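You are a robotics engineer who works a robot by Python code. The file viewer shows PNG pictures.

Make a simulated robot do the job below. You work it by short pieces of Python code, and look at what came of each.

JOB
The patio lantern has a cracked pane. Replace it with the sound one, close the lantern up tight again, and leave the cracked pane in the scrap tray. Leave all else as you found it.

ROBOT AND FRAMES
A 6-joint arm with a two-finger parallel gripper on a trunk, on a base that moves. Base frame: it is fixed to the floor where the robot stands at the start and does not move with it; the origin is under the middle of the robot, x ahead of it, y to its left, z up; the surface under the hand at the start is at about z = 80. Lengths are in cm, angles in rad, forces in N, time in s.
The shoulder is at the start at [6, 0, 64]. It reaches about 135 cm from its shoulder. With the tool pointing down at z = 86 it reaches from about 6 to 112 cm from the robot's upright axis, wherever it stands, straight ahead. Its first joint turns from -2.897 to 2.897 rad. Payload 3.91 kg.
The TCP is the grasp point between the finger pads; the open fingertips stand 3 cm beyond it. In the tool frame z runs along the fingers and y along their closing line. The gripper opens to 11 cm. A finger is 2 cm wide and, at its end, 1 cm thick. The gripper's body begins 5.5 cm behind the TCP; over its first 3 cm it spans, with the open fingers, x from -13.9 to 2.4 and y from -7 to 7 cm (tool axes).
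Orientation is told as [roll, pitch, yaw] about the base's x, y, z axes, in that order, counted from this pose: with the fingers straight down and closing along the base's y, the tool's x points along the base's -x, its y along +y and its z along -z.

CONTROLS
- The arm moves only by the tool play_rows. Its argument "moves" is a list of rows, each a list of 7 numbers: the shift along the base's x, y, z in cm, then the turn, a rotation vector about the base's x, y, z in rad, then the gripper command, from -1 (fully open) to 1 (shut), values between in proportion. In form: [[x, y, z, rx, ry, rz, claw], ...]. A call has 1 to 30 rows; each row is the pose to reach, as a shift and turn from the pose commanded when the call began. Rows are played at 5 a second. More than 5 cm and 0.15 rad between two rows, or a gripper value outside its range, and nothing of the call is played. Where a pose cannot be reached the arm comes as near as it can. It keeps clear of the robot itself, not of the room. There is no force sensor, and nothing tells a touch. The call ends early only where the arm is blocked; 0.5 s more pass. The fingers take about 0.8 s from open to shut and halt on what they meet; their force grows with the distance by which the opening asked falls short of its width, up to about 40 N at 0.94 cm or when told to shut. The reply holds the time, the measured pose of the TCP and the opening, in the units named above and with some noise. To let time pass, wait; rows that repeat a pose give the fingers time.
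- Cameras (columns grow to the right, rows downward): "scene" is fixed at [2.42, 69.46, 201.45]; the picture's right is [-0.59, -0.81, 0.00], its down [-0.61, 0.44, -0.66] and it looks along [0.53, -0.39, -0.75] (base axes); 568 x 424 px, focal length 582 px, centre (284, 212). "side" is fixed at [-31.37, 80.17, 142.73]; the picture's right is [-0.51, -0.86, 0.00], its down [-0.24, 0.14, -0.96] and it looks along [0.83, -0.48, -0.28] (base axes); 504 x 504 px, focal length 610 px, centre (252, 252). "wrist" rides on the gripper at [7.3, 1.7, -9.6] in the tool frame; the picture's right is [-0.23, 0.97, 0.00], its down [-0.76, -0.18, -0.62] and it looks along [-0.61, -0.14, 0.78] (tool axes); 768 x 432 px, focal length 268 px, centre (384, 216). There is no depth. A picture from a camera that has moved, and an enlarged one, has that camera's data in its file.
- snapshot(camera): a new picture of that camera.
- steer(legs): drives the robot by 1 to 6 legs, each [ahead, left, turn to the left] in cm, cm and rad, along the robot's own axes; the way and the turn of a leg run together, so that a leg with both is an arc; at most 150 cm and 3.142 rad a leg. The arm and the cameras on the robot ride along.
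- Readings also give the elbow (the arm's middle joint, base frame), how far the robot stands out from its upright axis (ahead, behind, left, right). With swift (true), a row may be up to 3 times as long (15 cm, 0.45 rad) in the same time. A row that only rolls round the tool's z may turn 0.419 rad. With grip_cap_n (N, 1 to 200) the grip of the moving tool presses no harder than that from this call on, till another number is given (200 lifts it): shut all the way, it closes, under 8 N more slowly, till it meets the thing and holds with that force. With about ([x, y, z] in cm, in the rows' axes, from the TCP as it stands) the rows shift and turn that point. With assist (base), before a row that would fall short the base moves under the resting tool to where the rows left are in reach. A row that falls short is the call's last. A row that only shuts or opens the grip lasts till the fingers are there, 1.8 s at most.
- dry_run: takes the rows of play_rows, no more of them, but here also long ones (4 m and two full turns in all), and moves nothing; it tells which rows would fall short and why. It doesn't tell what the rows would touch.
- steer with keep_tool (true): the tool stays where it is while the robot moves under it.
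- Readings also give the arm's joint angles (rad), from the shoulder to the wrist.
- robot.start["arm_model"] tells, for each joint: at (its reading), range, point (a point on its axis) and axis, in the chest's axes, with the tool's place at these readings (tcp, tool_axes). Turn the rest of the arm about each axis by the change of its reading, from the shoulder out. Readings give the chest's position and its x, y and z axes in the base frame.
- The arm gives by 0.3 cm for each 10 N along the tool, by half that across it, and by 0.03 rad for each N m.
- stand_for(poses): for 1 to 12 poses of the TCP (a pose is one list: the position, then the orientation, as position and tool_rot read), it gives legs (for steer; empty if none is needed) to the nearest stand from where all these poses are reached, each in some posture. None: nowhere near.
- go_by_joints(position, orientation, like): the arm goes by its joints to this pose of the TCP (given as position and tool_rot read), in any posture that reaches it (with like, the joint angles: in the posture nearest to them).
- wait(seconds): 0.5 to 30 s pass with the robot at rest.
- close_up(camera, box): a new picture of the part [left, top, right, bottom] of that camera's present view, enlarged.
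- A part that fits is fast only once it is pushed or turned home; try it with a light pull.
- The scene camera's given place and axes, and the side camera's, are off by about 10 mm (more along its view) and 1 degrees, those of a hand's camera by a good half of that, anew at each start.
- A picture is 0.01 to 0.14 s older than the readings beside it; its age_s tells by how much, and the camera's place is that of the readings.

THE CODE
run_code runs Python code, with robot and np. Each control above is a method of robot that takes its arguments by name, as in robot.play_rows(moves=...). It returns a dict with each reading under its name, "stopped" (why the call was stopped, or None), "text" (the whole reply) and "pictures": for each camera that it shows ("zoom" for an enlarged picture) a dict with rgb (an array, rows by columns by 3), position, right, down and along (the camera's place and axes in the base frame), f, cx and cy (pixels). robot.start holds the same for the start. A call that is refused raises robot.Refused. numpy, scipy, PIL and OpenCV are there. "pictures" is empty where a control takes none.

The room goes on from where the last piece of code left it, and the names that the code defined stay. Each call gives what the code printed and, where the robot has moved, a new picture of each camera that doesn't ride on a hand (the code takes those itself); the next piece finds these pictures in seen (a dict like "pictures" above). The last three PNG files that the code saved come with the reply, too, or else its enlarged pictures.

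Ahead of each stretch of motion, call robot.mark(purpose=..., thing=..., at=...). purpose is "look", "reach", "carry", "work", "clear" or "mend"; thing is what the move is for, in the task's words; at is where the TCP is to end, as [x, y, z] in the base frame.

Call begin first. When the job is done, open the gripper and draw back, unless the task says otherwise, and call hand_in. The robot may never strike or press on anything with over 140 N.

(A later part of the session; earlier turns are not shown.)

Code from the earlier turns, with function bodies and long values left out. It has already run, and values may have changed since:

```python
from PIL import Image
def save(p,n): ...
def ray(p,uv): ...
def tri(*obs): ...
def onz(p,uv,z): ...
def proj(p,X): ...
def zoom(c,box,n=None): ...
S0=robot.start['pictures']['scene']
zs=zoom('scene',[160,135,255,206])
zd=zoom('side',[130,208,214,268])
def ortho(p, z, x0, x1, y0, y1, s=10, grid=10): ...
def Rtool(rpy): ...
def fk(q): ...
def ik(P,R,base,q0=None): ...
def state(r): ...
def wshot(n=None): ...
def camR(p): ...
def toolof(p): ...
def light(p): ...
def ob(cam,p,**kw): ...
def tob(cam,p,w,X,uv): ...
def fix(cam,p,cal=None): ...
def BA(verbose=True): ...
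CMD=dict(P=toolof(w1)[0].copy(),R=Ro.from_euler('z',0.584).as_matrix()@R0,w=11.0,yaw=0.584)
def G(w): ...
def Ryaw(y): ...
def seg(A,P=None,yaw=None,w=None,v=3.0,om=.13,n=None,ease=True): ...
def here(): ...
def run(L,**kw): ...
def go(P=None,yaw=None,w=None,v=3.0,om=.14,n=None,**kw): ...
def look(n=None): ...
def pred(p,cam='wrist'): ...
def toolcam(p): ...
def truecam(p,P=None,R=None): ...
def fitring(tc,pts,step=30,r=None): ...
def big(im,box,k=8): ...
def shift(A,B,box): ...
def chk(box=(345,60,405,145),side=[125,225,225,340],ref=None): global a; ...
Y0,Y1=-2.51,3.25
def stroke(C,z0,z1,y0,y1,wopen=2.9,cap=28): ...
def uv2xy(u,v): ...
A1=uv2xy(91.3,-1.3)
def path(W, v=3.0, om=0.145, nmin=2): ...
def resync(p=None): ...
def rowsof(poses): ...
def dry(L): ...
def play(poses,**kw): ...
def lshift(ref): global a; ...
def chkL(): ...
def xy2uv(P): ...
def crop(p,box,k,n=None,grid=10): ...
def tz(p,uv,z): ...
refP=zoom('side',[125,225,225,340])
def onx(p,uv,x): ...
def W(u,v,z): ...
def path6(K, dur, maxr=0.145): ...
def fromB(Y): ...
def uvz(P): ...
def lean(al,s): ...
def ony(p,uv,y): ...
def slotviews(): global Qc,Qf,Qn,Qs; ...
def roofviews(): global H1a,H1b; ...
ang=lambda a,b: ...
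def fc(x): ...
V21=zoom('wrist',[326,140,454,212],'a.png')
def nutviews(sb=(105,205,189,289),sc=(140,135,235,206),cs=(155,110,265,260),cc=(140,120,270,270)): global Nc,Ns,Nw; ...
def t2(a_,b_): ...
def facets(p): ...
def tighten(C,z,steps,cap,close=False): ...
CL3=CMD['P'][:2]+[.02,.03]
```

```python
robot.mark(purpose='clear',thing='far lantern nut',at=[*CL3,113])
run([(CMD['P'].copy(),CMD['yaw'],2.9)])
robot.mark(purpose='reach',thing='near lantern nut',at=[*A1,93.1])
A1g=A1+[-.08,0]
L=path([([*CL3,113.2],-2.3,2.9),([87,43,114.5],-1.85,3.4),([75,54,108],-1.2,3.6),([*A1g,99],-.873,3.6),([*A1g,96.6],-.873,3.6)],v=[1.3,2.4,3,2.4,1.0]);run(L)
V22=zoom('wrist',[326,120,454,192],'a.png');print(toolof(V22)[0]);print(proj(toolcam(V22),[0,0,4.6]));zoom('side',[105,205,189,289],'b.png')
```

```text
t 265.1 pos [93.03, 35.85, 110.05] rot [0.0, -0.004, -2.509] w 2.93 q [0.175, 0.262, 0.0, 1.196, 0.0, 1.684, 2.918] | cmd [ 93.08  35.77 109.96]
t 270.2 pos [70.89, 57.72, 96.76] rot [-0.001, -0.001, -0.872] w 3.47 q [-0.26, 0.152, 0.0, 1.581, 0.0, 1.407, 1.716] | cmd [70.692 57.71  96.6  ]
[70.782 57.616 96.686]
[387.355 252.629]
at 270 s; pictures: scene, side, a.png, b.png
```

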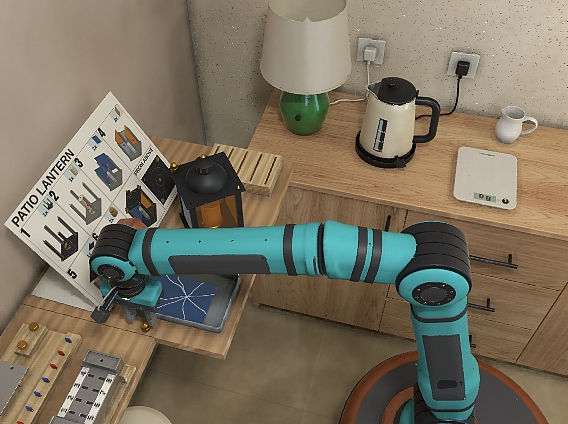

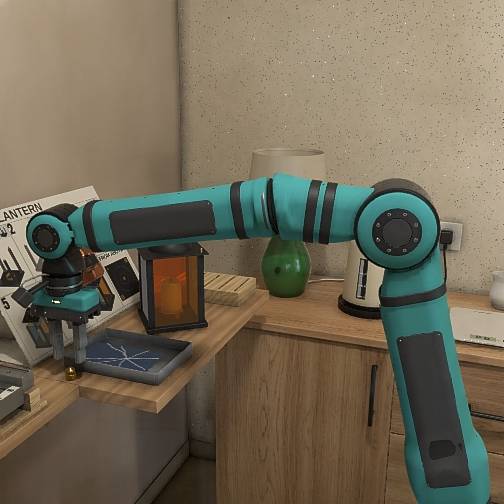

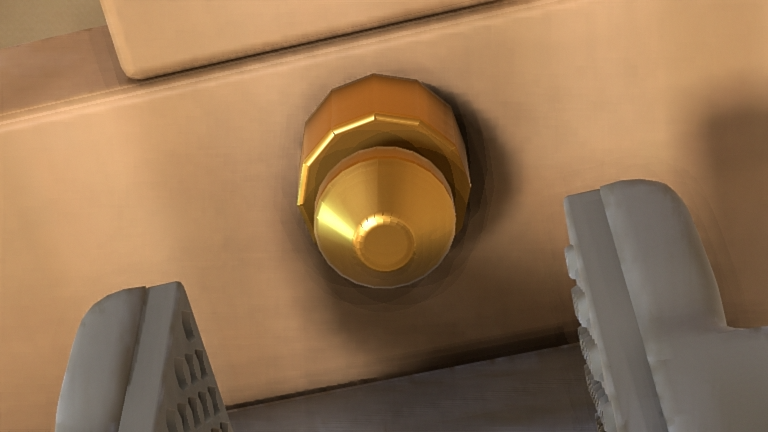

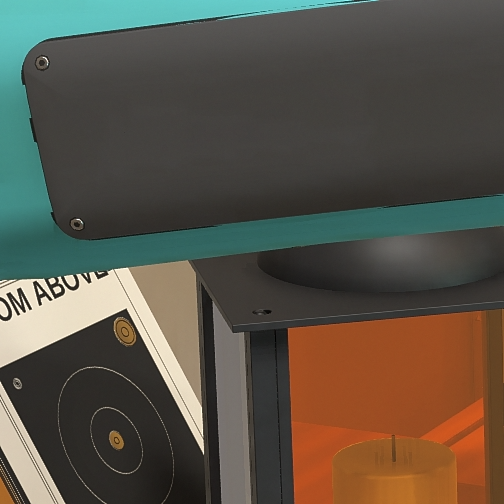

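```python
o=tz(V22,(385,245),4.68);A1g=A1g+(CMD['R']@[o[0],o[1],0])[:2];print(o)
go([*A1g,93.05],w=3.1,v=.8)
V23=zoom('wrist',[326,140,454,212],'c.png');m=shift(V21['rgb'],V23['rgb'],(312,200,482,368));print(m)
patch=V23['rgb'][240:340,350:440].reshape(-1,3).mean(0);print(patch)
```

```text
[ 0.049 -0.012  4.68 ]
t 272.0 pos [70.8, 57.79, 93.13] rot [0.001, -0.001, -0.872] w 3.06 q [-0.262, 0.157, 0.0, 1.641, 0.0, 1.339, 1.716] | cmd [70.651 57.74  93.05 ]
[ 0.913 -3.258  0.252]
[150.408 101.686  39.019]
at 272 s; pictures: scene, side, c.png
```

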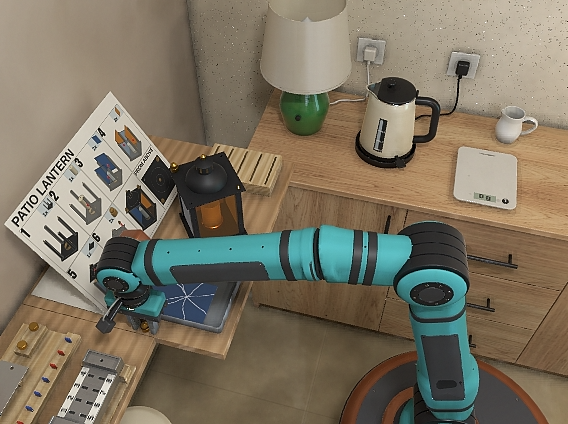

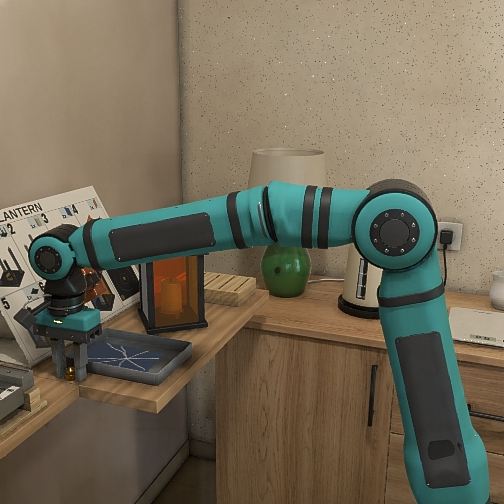

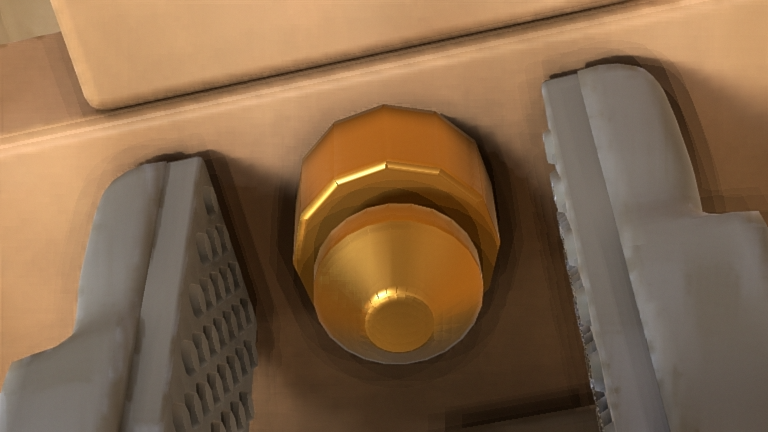

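```python
CR2=np.array([80.12,26.97])
robot.mark(purpose='carry',thing='near lantern nut',at=[*CR2,110.4])
L=[(CMD['P'].copy(),CMD['yaw'],0.)];CMD['w']=0
L+=path([([*A1g,100],-.6,0),([71.5,47,110],0.7,0),([76,30.5,114.3],2.4,0),([*CR2,113.0],3.05,0),([*CR2,111.4],3.25,0)],v=[1.6,3,3,2,.5]);print(len(L));run(L,grip_cap_n=28)
RV=dict(sb=(160,205,244,289),sc=(190,150,285,221),cs=(200,160,310,310),cc=(225,120,355,270))
nutviews(**RV)
```

```text
38
t 279.3 pos [76.69, 29.75, 114.29] rot [0.005, -0.002, 2.488] w 1.67 q [0.157, -0.033, 0.0, 1.473, -0.002, 1.703, -2.063] | cmd [ 76.47   29.882 114.261]
t 282.1 pos [80.17, 27.14, 111.59] rot [0.001, 0.001, -3.036] w 1.67 q [0.223, -0.005, 0.0, 1.497, 0.0, 1.649, -2.887] | cmd [ 80.12  26.97 111.4 ]
[ 80.134  27.008 111.45 ]
at 282 s; pictures: scene, side, a.png, b.png
```

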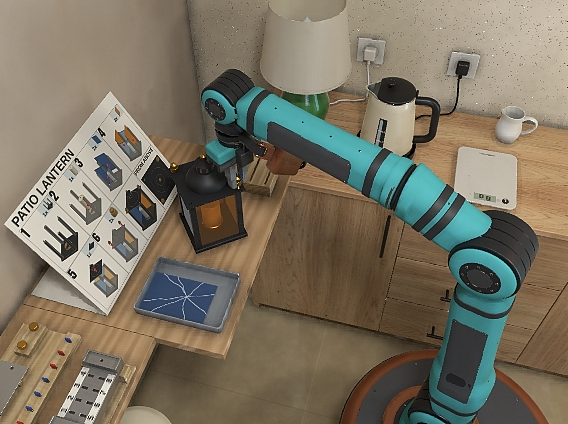

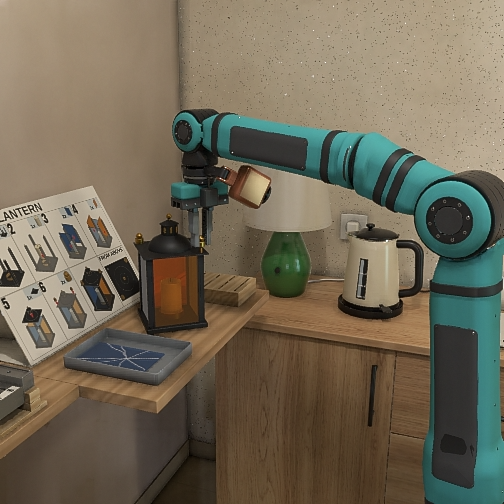

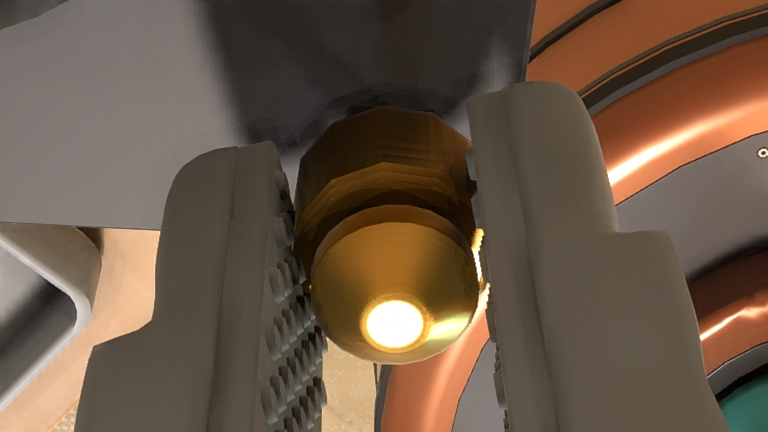

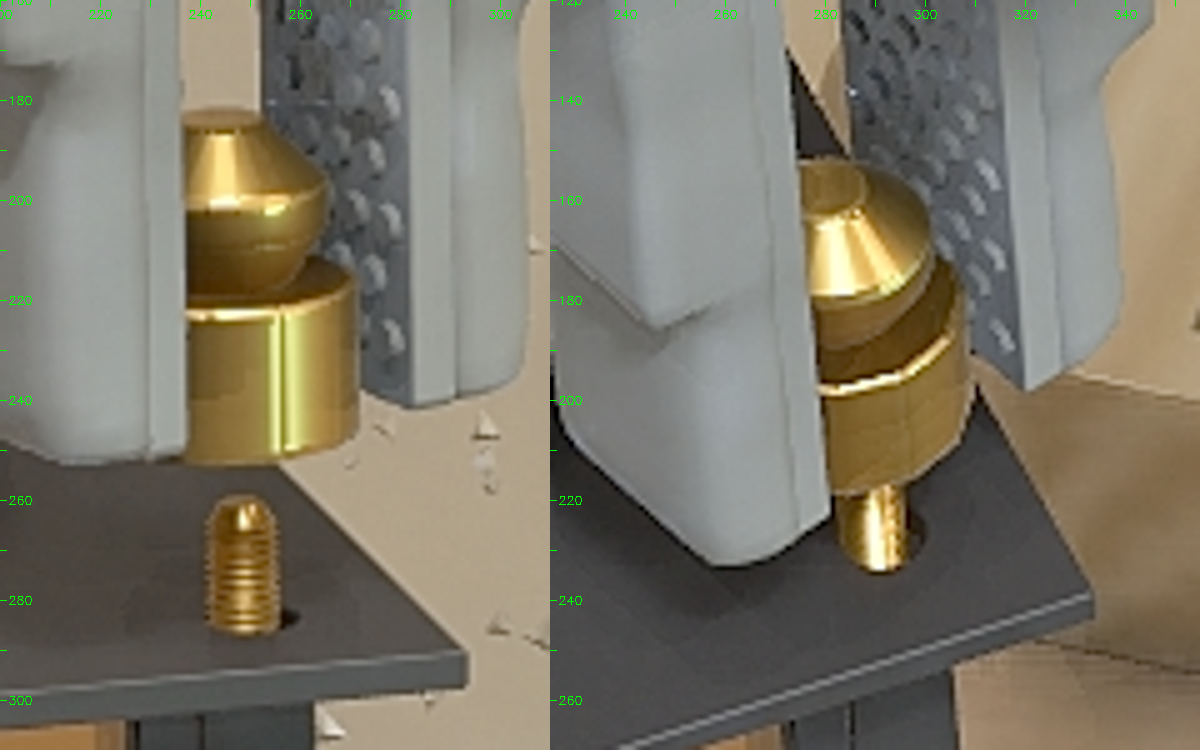

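```python
nt=t2((244,184),(280,157.5));sb=t2((248.7,284.5),(289.8,227.5));d=(sb-nt)[:2];print(d)
assert np.linalg.norm(d)<.3
CR2=CR2+d*.85
L=seg(here(),[*CR2,111.05],n=2);L+=seg(L[-1],[*CR2,110.17],n=4);run(L)
refT=zoom('side',[125,225,225,340]);lshift(refP)
nutviews(**RV)
```

```text
[ 80.326  26.982 110.304] [0.02, 0.02]
[ 80.14   26.936 106.719] [0.01, 0.01]
[-0.186 -0.046]
t 283.4 pos [80.06, 26.99, 110.36] rot [-0.001, 0.002, -3.036] w 1.67 q [0.225, -0.012, 0.0, 1.522, 0.0, 1.627, -2.889] | cmd [ 79.962  26.931 110.17 ]
[[-0.03, -0.92, 0.99], [-2.26, 0.59, 0.95], [0.73, 0.0, 0.93]]
[ 80.02   26.858 110.497]
at 283 s; pictures: scene, side, a.png, b.png
```

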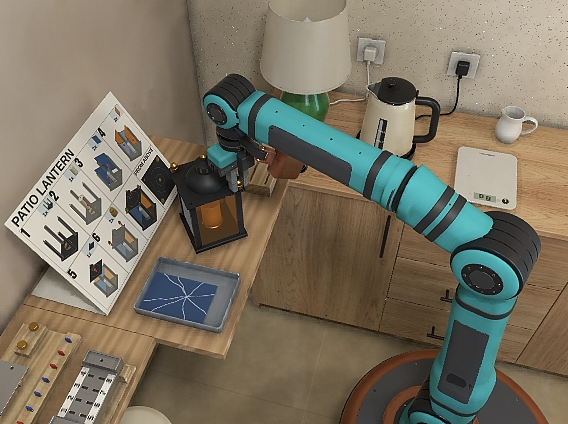

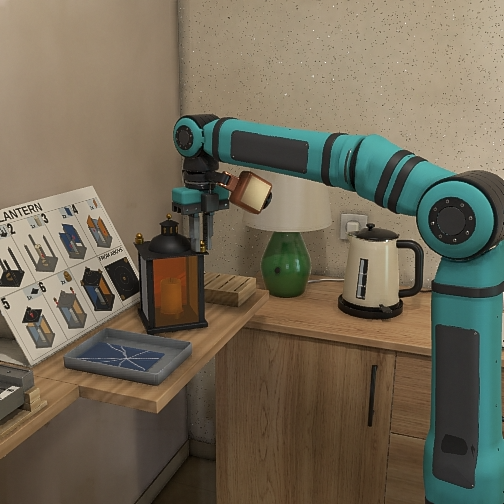

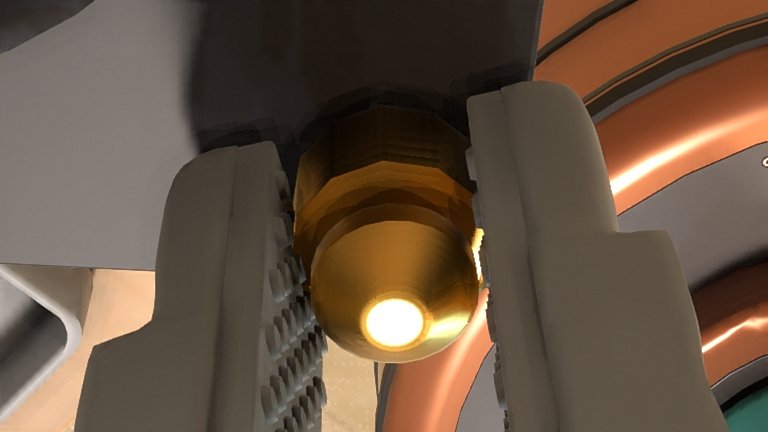

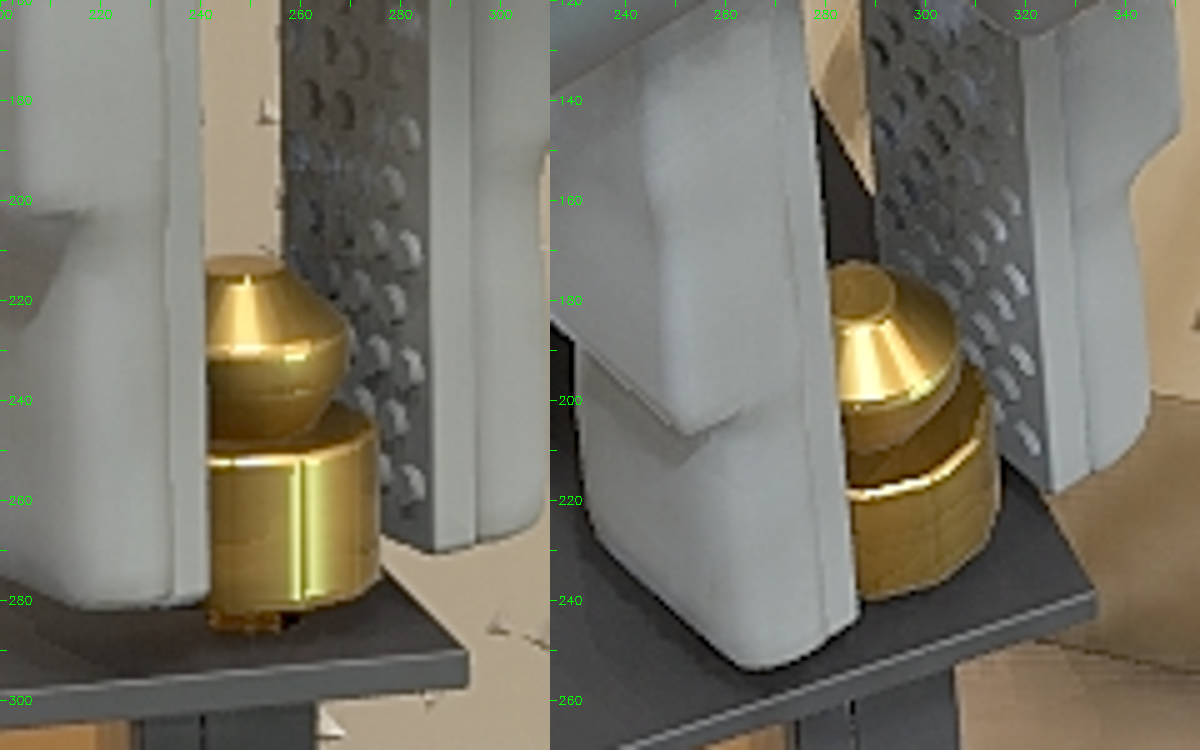

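```python
CR3=CR2+[.04,.02]
robot.mark(purpose='work',thing='near lantern nut',at=[*CR3,109.9])
N0=Ns
go([*CR3,110.07],Y0,om=.36);lshift(refT)
nutviews(**RV)
```

```text
t 288.0 pos [80.15, 26.97, 110.38] rot [0.005, 0.005, -2.503] w 1.67 q [0.223, -0.012, 0.0, 1.525, -0.002, 1.621, 2.864] | cmd [ 80.002  26.951 110.07 ]
[[0.02, -0.02, 1.0], [-0.06, 0.0, 1.0], [-0.03, -0.06, 1.0]]
[ 80.009  26.978 110.302]
at 288 s; pictures: scene, side, a.png, b.png
```

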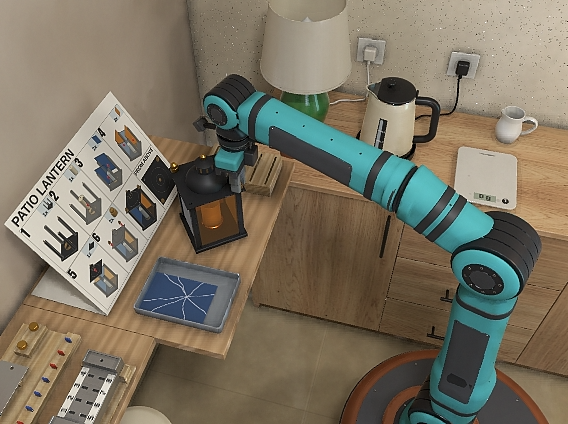

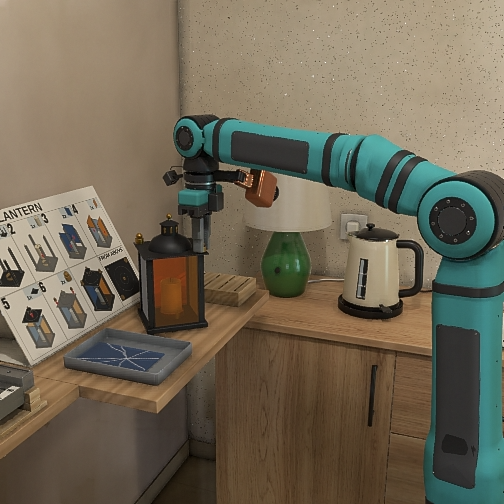

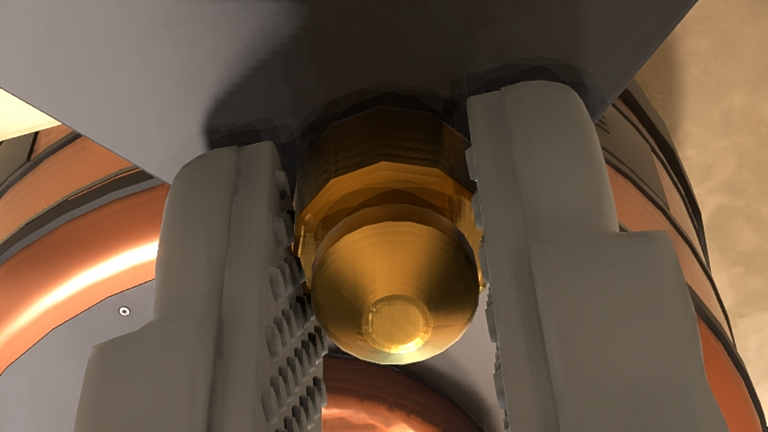

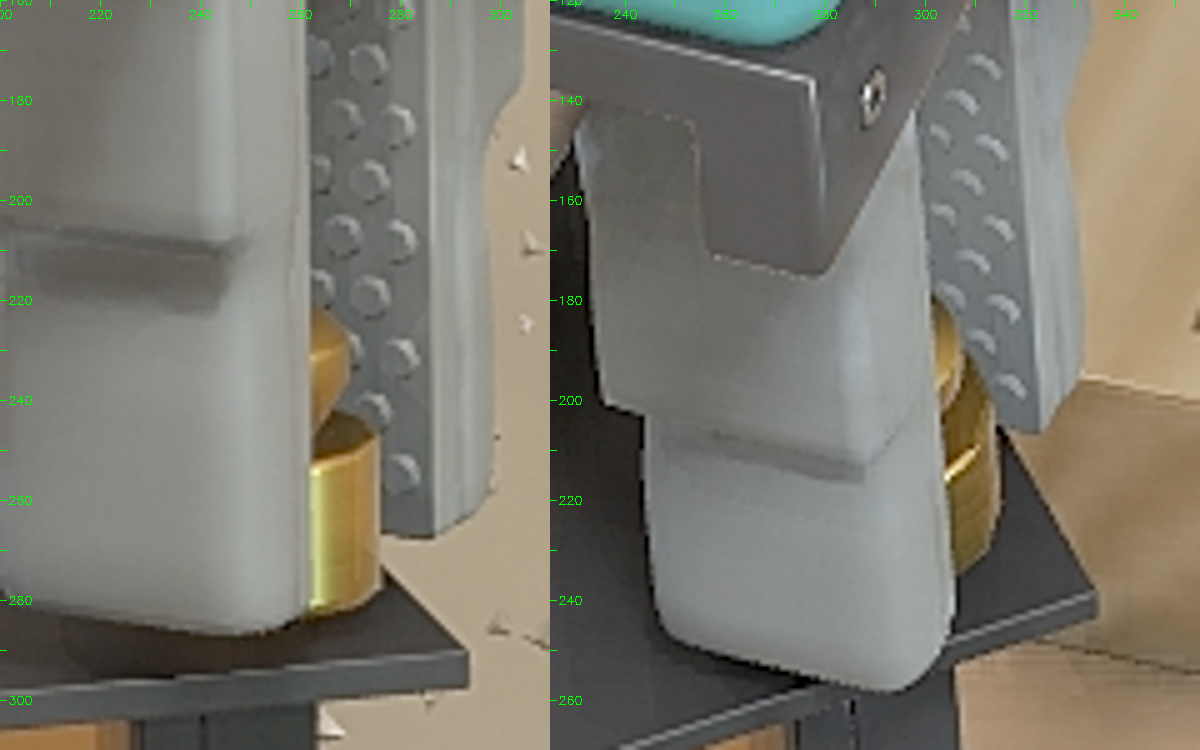

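```python
CR3=CR3+[.03,.01]
for k in (4,3,2):
    z=109.93+.066*k
    stroke(CR3,z,z-.11,Y1,Y0)
    if lshift(refT)>4: break
nutviews(**RV)
```

```text
t 292.7 pos [80.24, 27.02, 110.25] rot [-0.006, 0.003, -3.028] w 2.88 q [0.227, -0.012, 0.0, 1.527, 0.005, 1.621, -2.897] | cmd [ 80.032  26.961 110.194]
t 297.7 pos [80.18, 26.99, 110.16] rot [0.003, 0.003, -2.511] w 1.69 q [0.223, -0.012, 0.0, 1.529, -0.002, 1.618, 2.869] | cmd [ 80.032  26.961 110.084]
[[0.02, -0.02, 1.0], [-0.06, -0.01, 1.0], [-0.03, -0.06, 1.0]]
t 302.5 pos [80.14, 27.04, 110.13] rot [0.001, 0.006, -3.031] w 2.87 q [0.223, -0.014, 0.0, 1.531, 0.0, 1.618, -2.894] | cmd [ 80.032  26.961 110.128]
t 307.6 pos [80.14, 27.0, 109.97] rot [0.002, 0.004, -2.509] w 1.69 q [0.225, -0.014, 0.0, 1.532, 0.0, 1.616, 2.868] | cmd [ 80.032  26.961 110.018]
[[0.03, -0.01, 1.0], [-0.06, 0.02, 1.0], [-0.04, -0.06, 0.99]]
t 312.3 pos [80.13, 27.05, 110.22] rot [-0.003, 0.004, -3.026] w 2.85 q [0.225, -0.012, 0.0, 1.529, 0.003, 1.62, -2.899] | cmd [ 80.032  26.961 110.062]
t 317.4 pos [80.12, 26.9, 110.15] rot [0.002, -0.003, -2.512] w 1.68 q [0.223, -0.01, 0.0, 1.529, -0.003, 1.621, 2.871] | cmd [ 80.032  26.961 109.952]
[[0.28, -0.05, 0.99], [-0.02, 0.04, 0.99], [0.16, -0.07, 0.97]]
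[ 80.059  26.929 109.877]
at 317 s; pictures: scene, side, a.png, b.png
```

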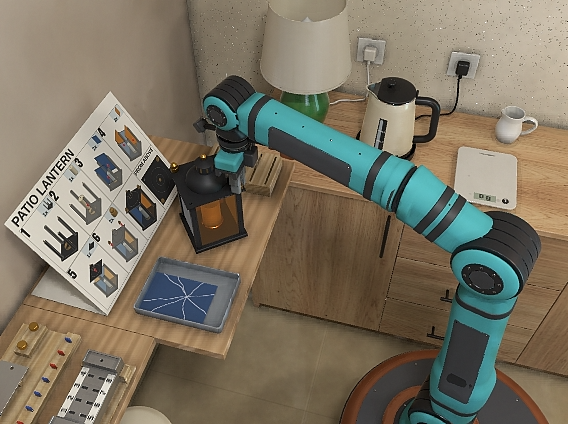

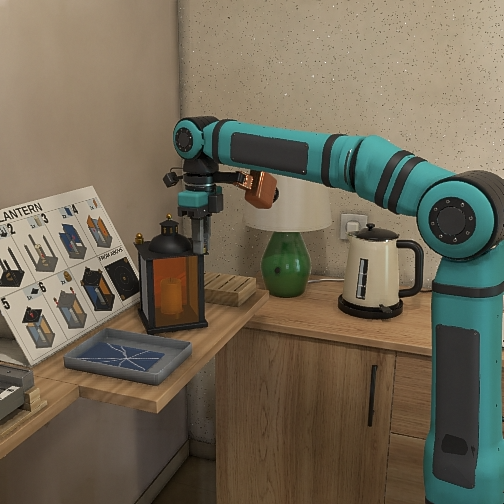

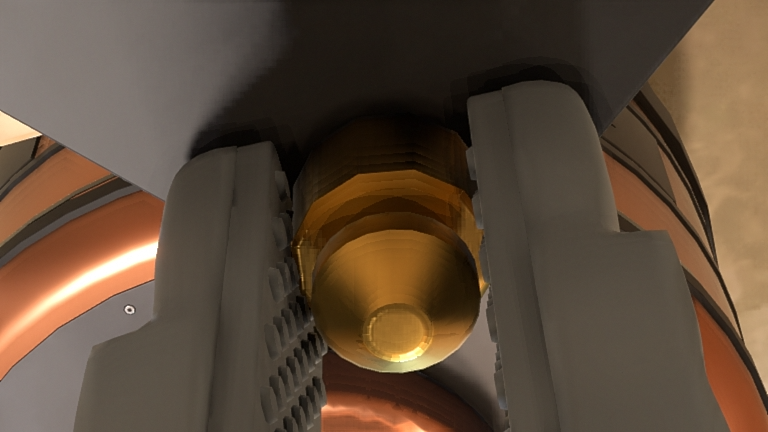

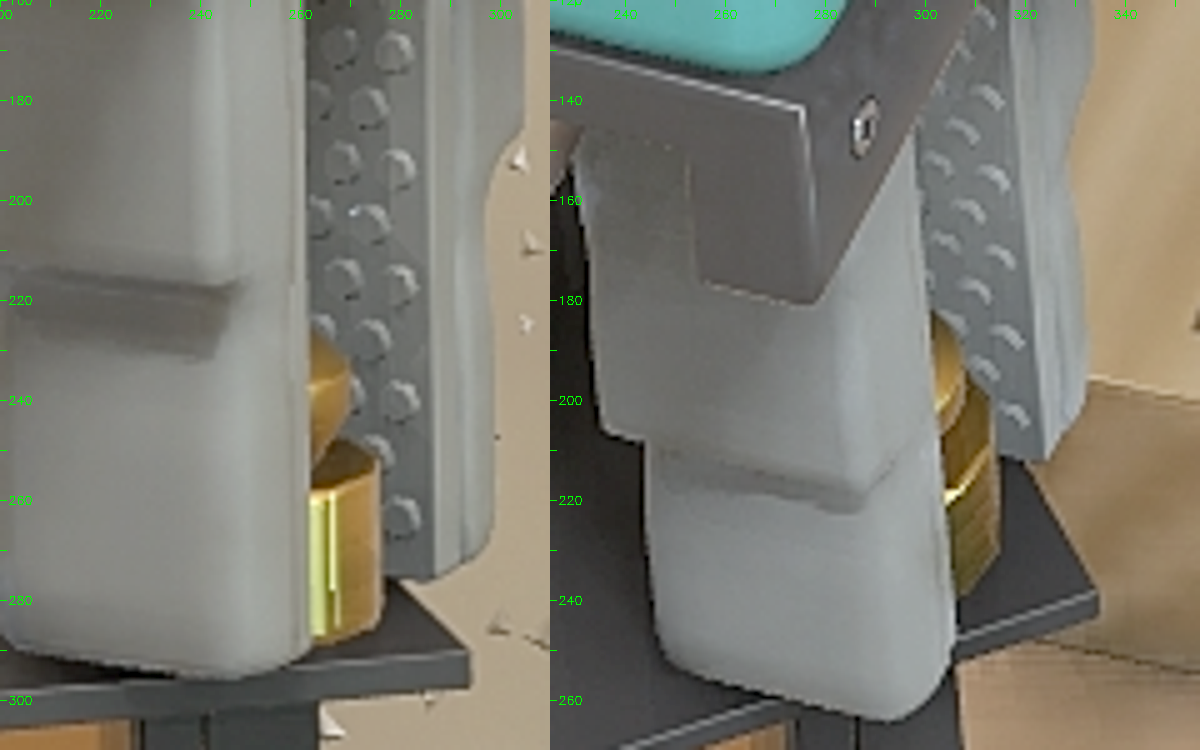

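```python
L=[(CMD['P'].copy(),CMD['yaw'],2.9)];L+=seg(L[-1],[*CR3,109.99],Y1,om=.40);run(L)
tighten(CR3,109.91,[3.2,.39,.39,.26],28,True)
```

```text
t 322.2 pos [80.11, 26.88, 110.17] rot [-0.001, -0.001, -3.029] w 2.91 q [0.227, -0.012, 0.0, 1.531, 0.002, 1.62, -2.897] | cmd [ 80.032  26.961 109.99 ]
t 326.1 pos [80.24, 26.86, 110.08] rot [0.004, 0.002, 0.058] w 1.67 q [0.227, -0.01, 0.0, 1.529, 0.003, 1.621, 0.302] | cmd [ 80.032  26.961 109.91 ]
[[0.19, -0.0, 0.99], [0.07, -0.02, 0.99], [0.08, -0.07, 0.98]]
lag 0.008
t 327.0 pos [80.2, 26.85, 110.08] rot [0.004, 0.006, -0.325] w 1.7 q [0.227, -0.012, 0.0, 1.531, 0.005, 1.62, 0.684] | cmd [ 80.032  26.961 109.91 ]
[[0.21, 0.0, 0.99], [0.07, -0.0, 0.99], [0.06, -0.07, 0.98]]
lag 0.015
t 328.0 pos [80.22, 26.84, 110.06] rot [-0.002, 0.004, -0.735] w 1.81 q [0.225, -0.01, 0.0, 1.529, 0.002, 1.621, 1.093] | cmd [ 80.032  26.961 109.91 ]
[[0.21, 0.01, 0.99], [0.07, 0.0, 0.99], [0.07, -0.06, 0.98]]
lag -0.005
t 329.0 pos [80.21, 26.84, 110.05] rot [-0.001, 0.002, -0.991] w 1.69 q [0.227, -0.01, 0.0, 1.529, 0.003, 1.623, 1.347] | cmd [ 80.032  26.961 109.91 ]
[[0.21, 0.01, 0.99], [0.07, -0.0, 0.99], [0.07, -0.06, 0.98]]
lag -0.001
at 329 s; pictures: scene, side, c.png
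```

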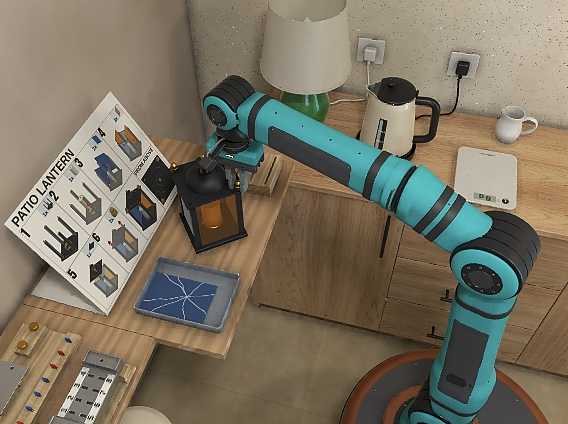

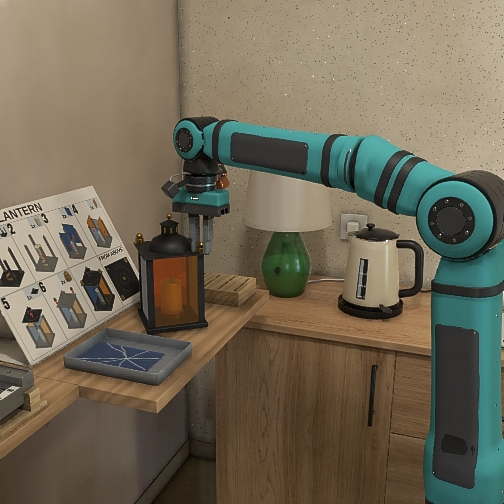

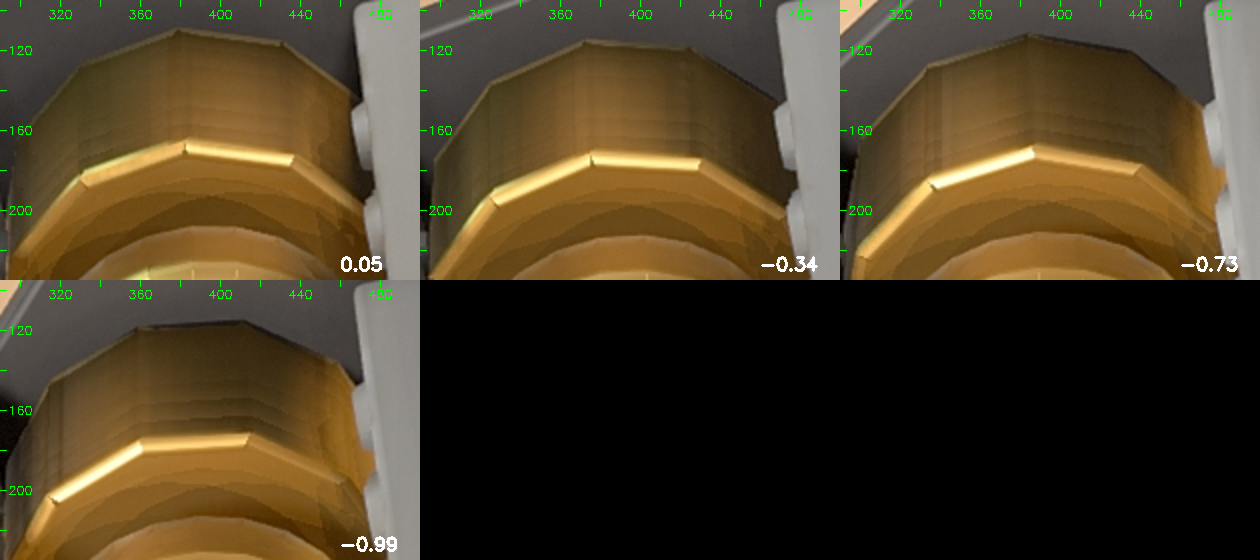

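```python
robot.mark(purpose='clear',thing='near lantern nut',at=[72,17,121])
L=[(CMD['P'].copy(),CMD['yaw'],2.9)];CMD['w']=2.9
L+=path([([*CR3,114],-.95,2.9),([77,23,119],-.6,6),([72,15,121],-0.0,11)],v=[1.4,2.2,2.2]);run(L)
wf=look('c.png')
f1=zoom('side',[130,208,214,268]);Image.fromarray(np.hstack([zd['rgb'],f1['rgb']])).save('a.png')
f2=zoom('scene',[160,135,255,206]);Image.fromarray(np.hstack([zs['rgb'],f2['rgb']])).save('b.png')
```

```text
t 332.2 pos [72.21, 15.07, 121.13] rot [0.004, 0.003, 0.0] w 10.98 q [0.405, -0.15, 0.0, 1.463, 0.005, 1.829, 0.178] | cmd [ 72.  15. 121.]
cam-derived tool [ 72.156  14.945 120.984] [0.004 0.003 0.001]
at 332 s; pictures: scene, side, c.png, a.png, b.png
```

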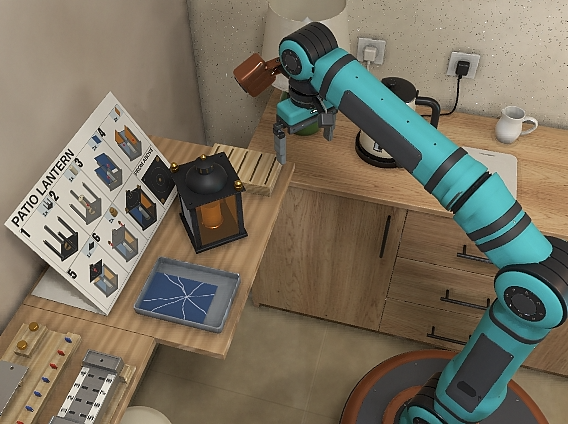

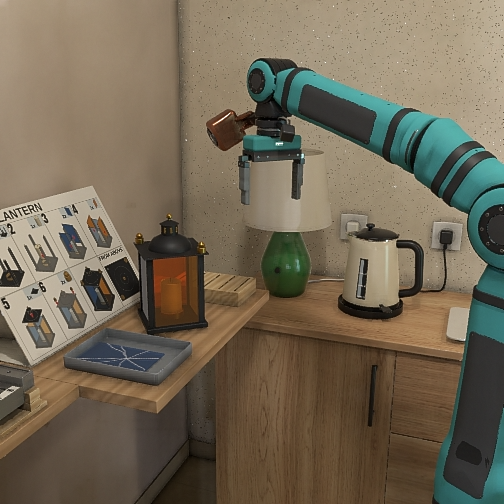

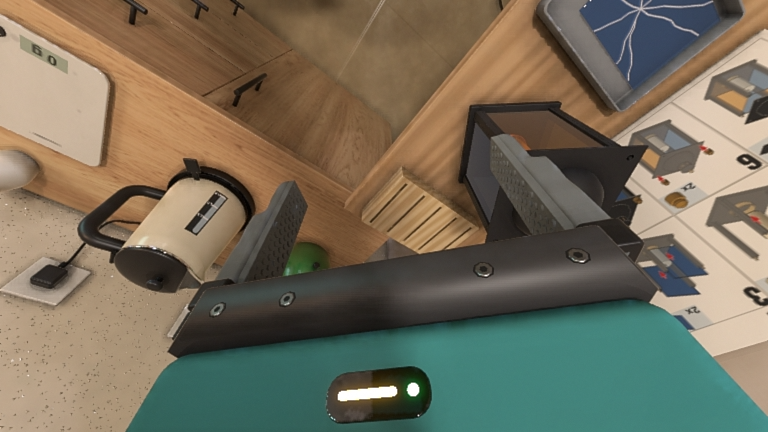

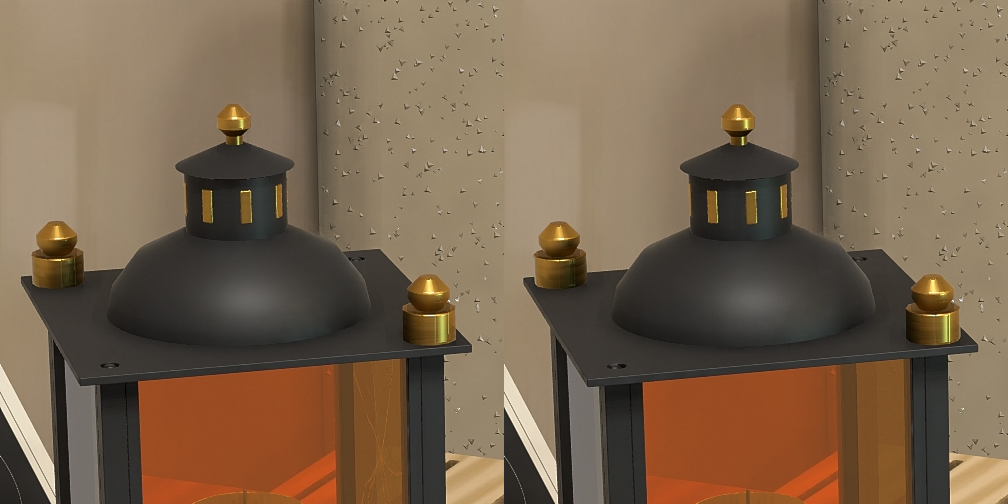

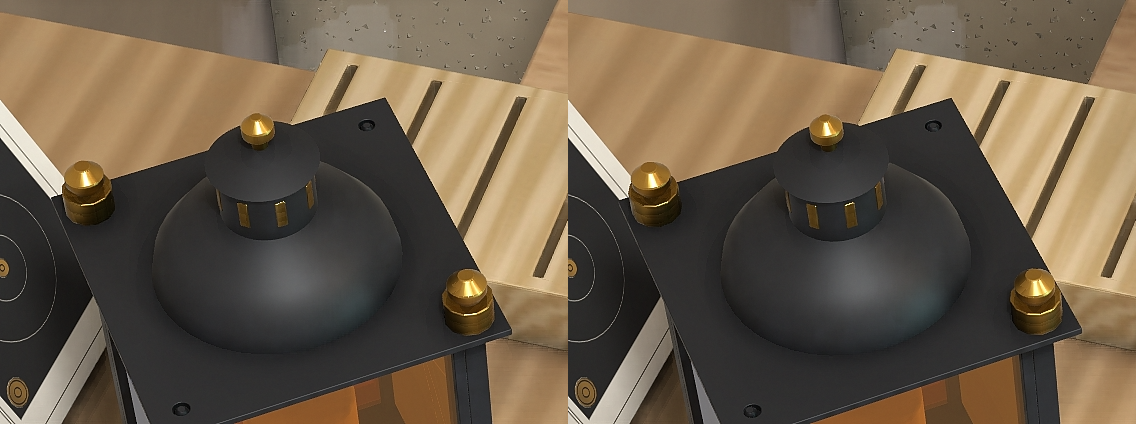

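```python
for n,b in [('nutL',(28,216,88,284)),('nutR',(400,270,460,340)),('roofR',(440,338,480,362)),('finial',(210,98,258,150))]: print(n,shift(zd['rgb'],f1['rgb'],b))
s1=robot.snapshot(camera='scene')['pictures']['scene']
for n,b in [('tray corner',(212,305,232,335)),('sheet',(30,200,120,290)),('fusebox',(70,350,130,410)),('neighbour board',(10,318,70,380)),('rack',(262,170,282,198)),('scale',(455,180,480,208)),('jug',(495,105,540,145))]: print(n,shift(S0['rgb'],s1['rgb'],b))
zoom('scene',[110,135,295,345],'a.png');zoom('wrist',[440,85,600,230],'b.png')
```

```text
nutL [-1.639  0.628  0.96 ]
nutR [-0.075 -0.1    0.955]
roofR [ 0.291 -0.075  0.909]
finial [0.618 0.436 0.944]
tray corner [-0.806 -0.568  0.762]
sheet [0.002 0.001 1.   ]
fusebox [ 0.    -0.001  0.998]
neighbour board [0.001 0.002 0.998]
rack [0.12  0.048 0.713]
scale [-8.    -8.     0.467]
jug [0.021 0.029 0.539]
at 332 s; pictures: a.png, b.png
```

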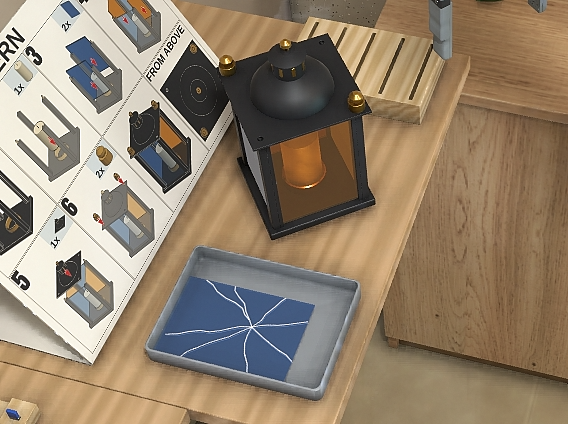

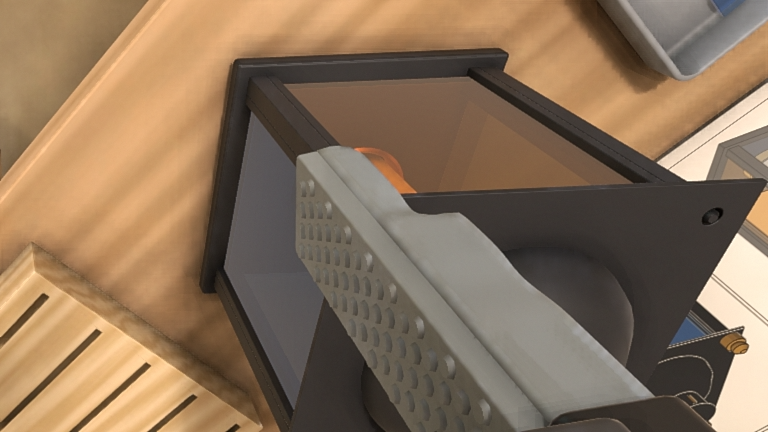

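Request:
hand_in()

```text
Handed in.
```

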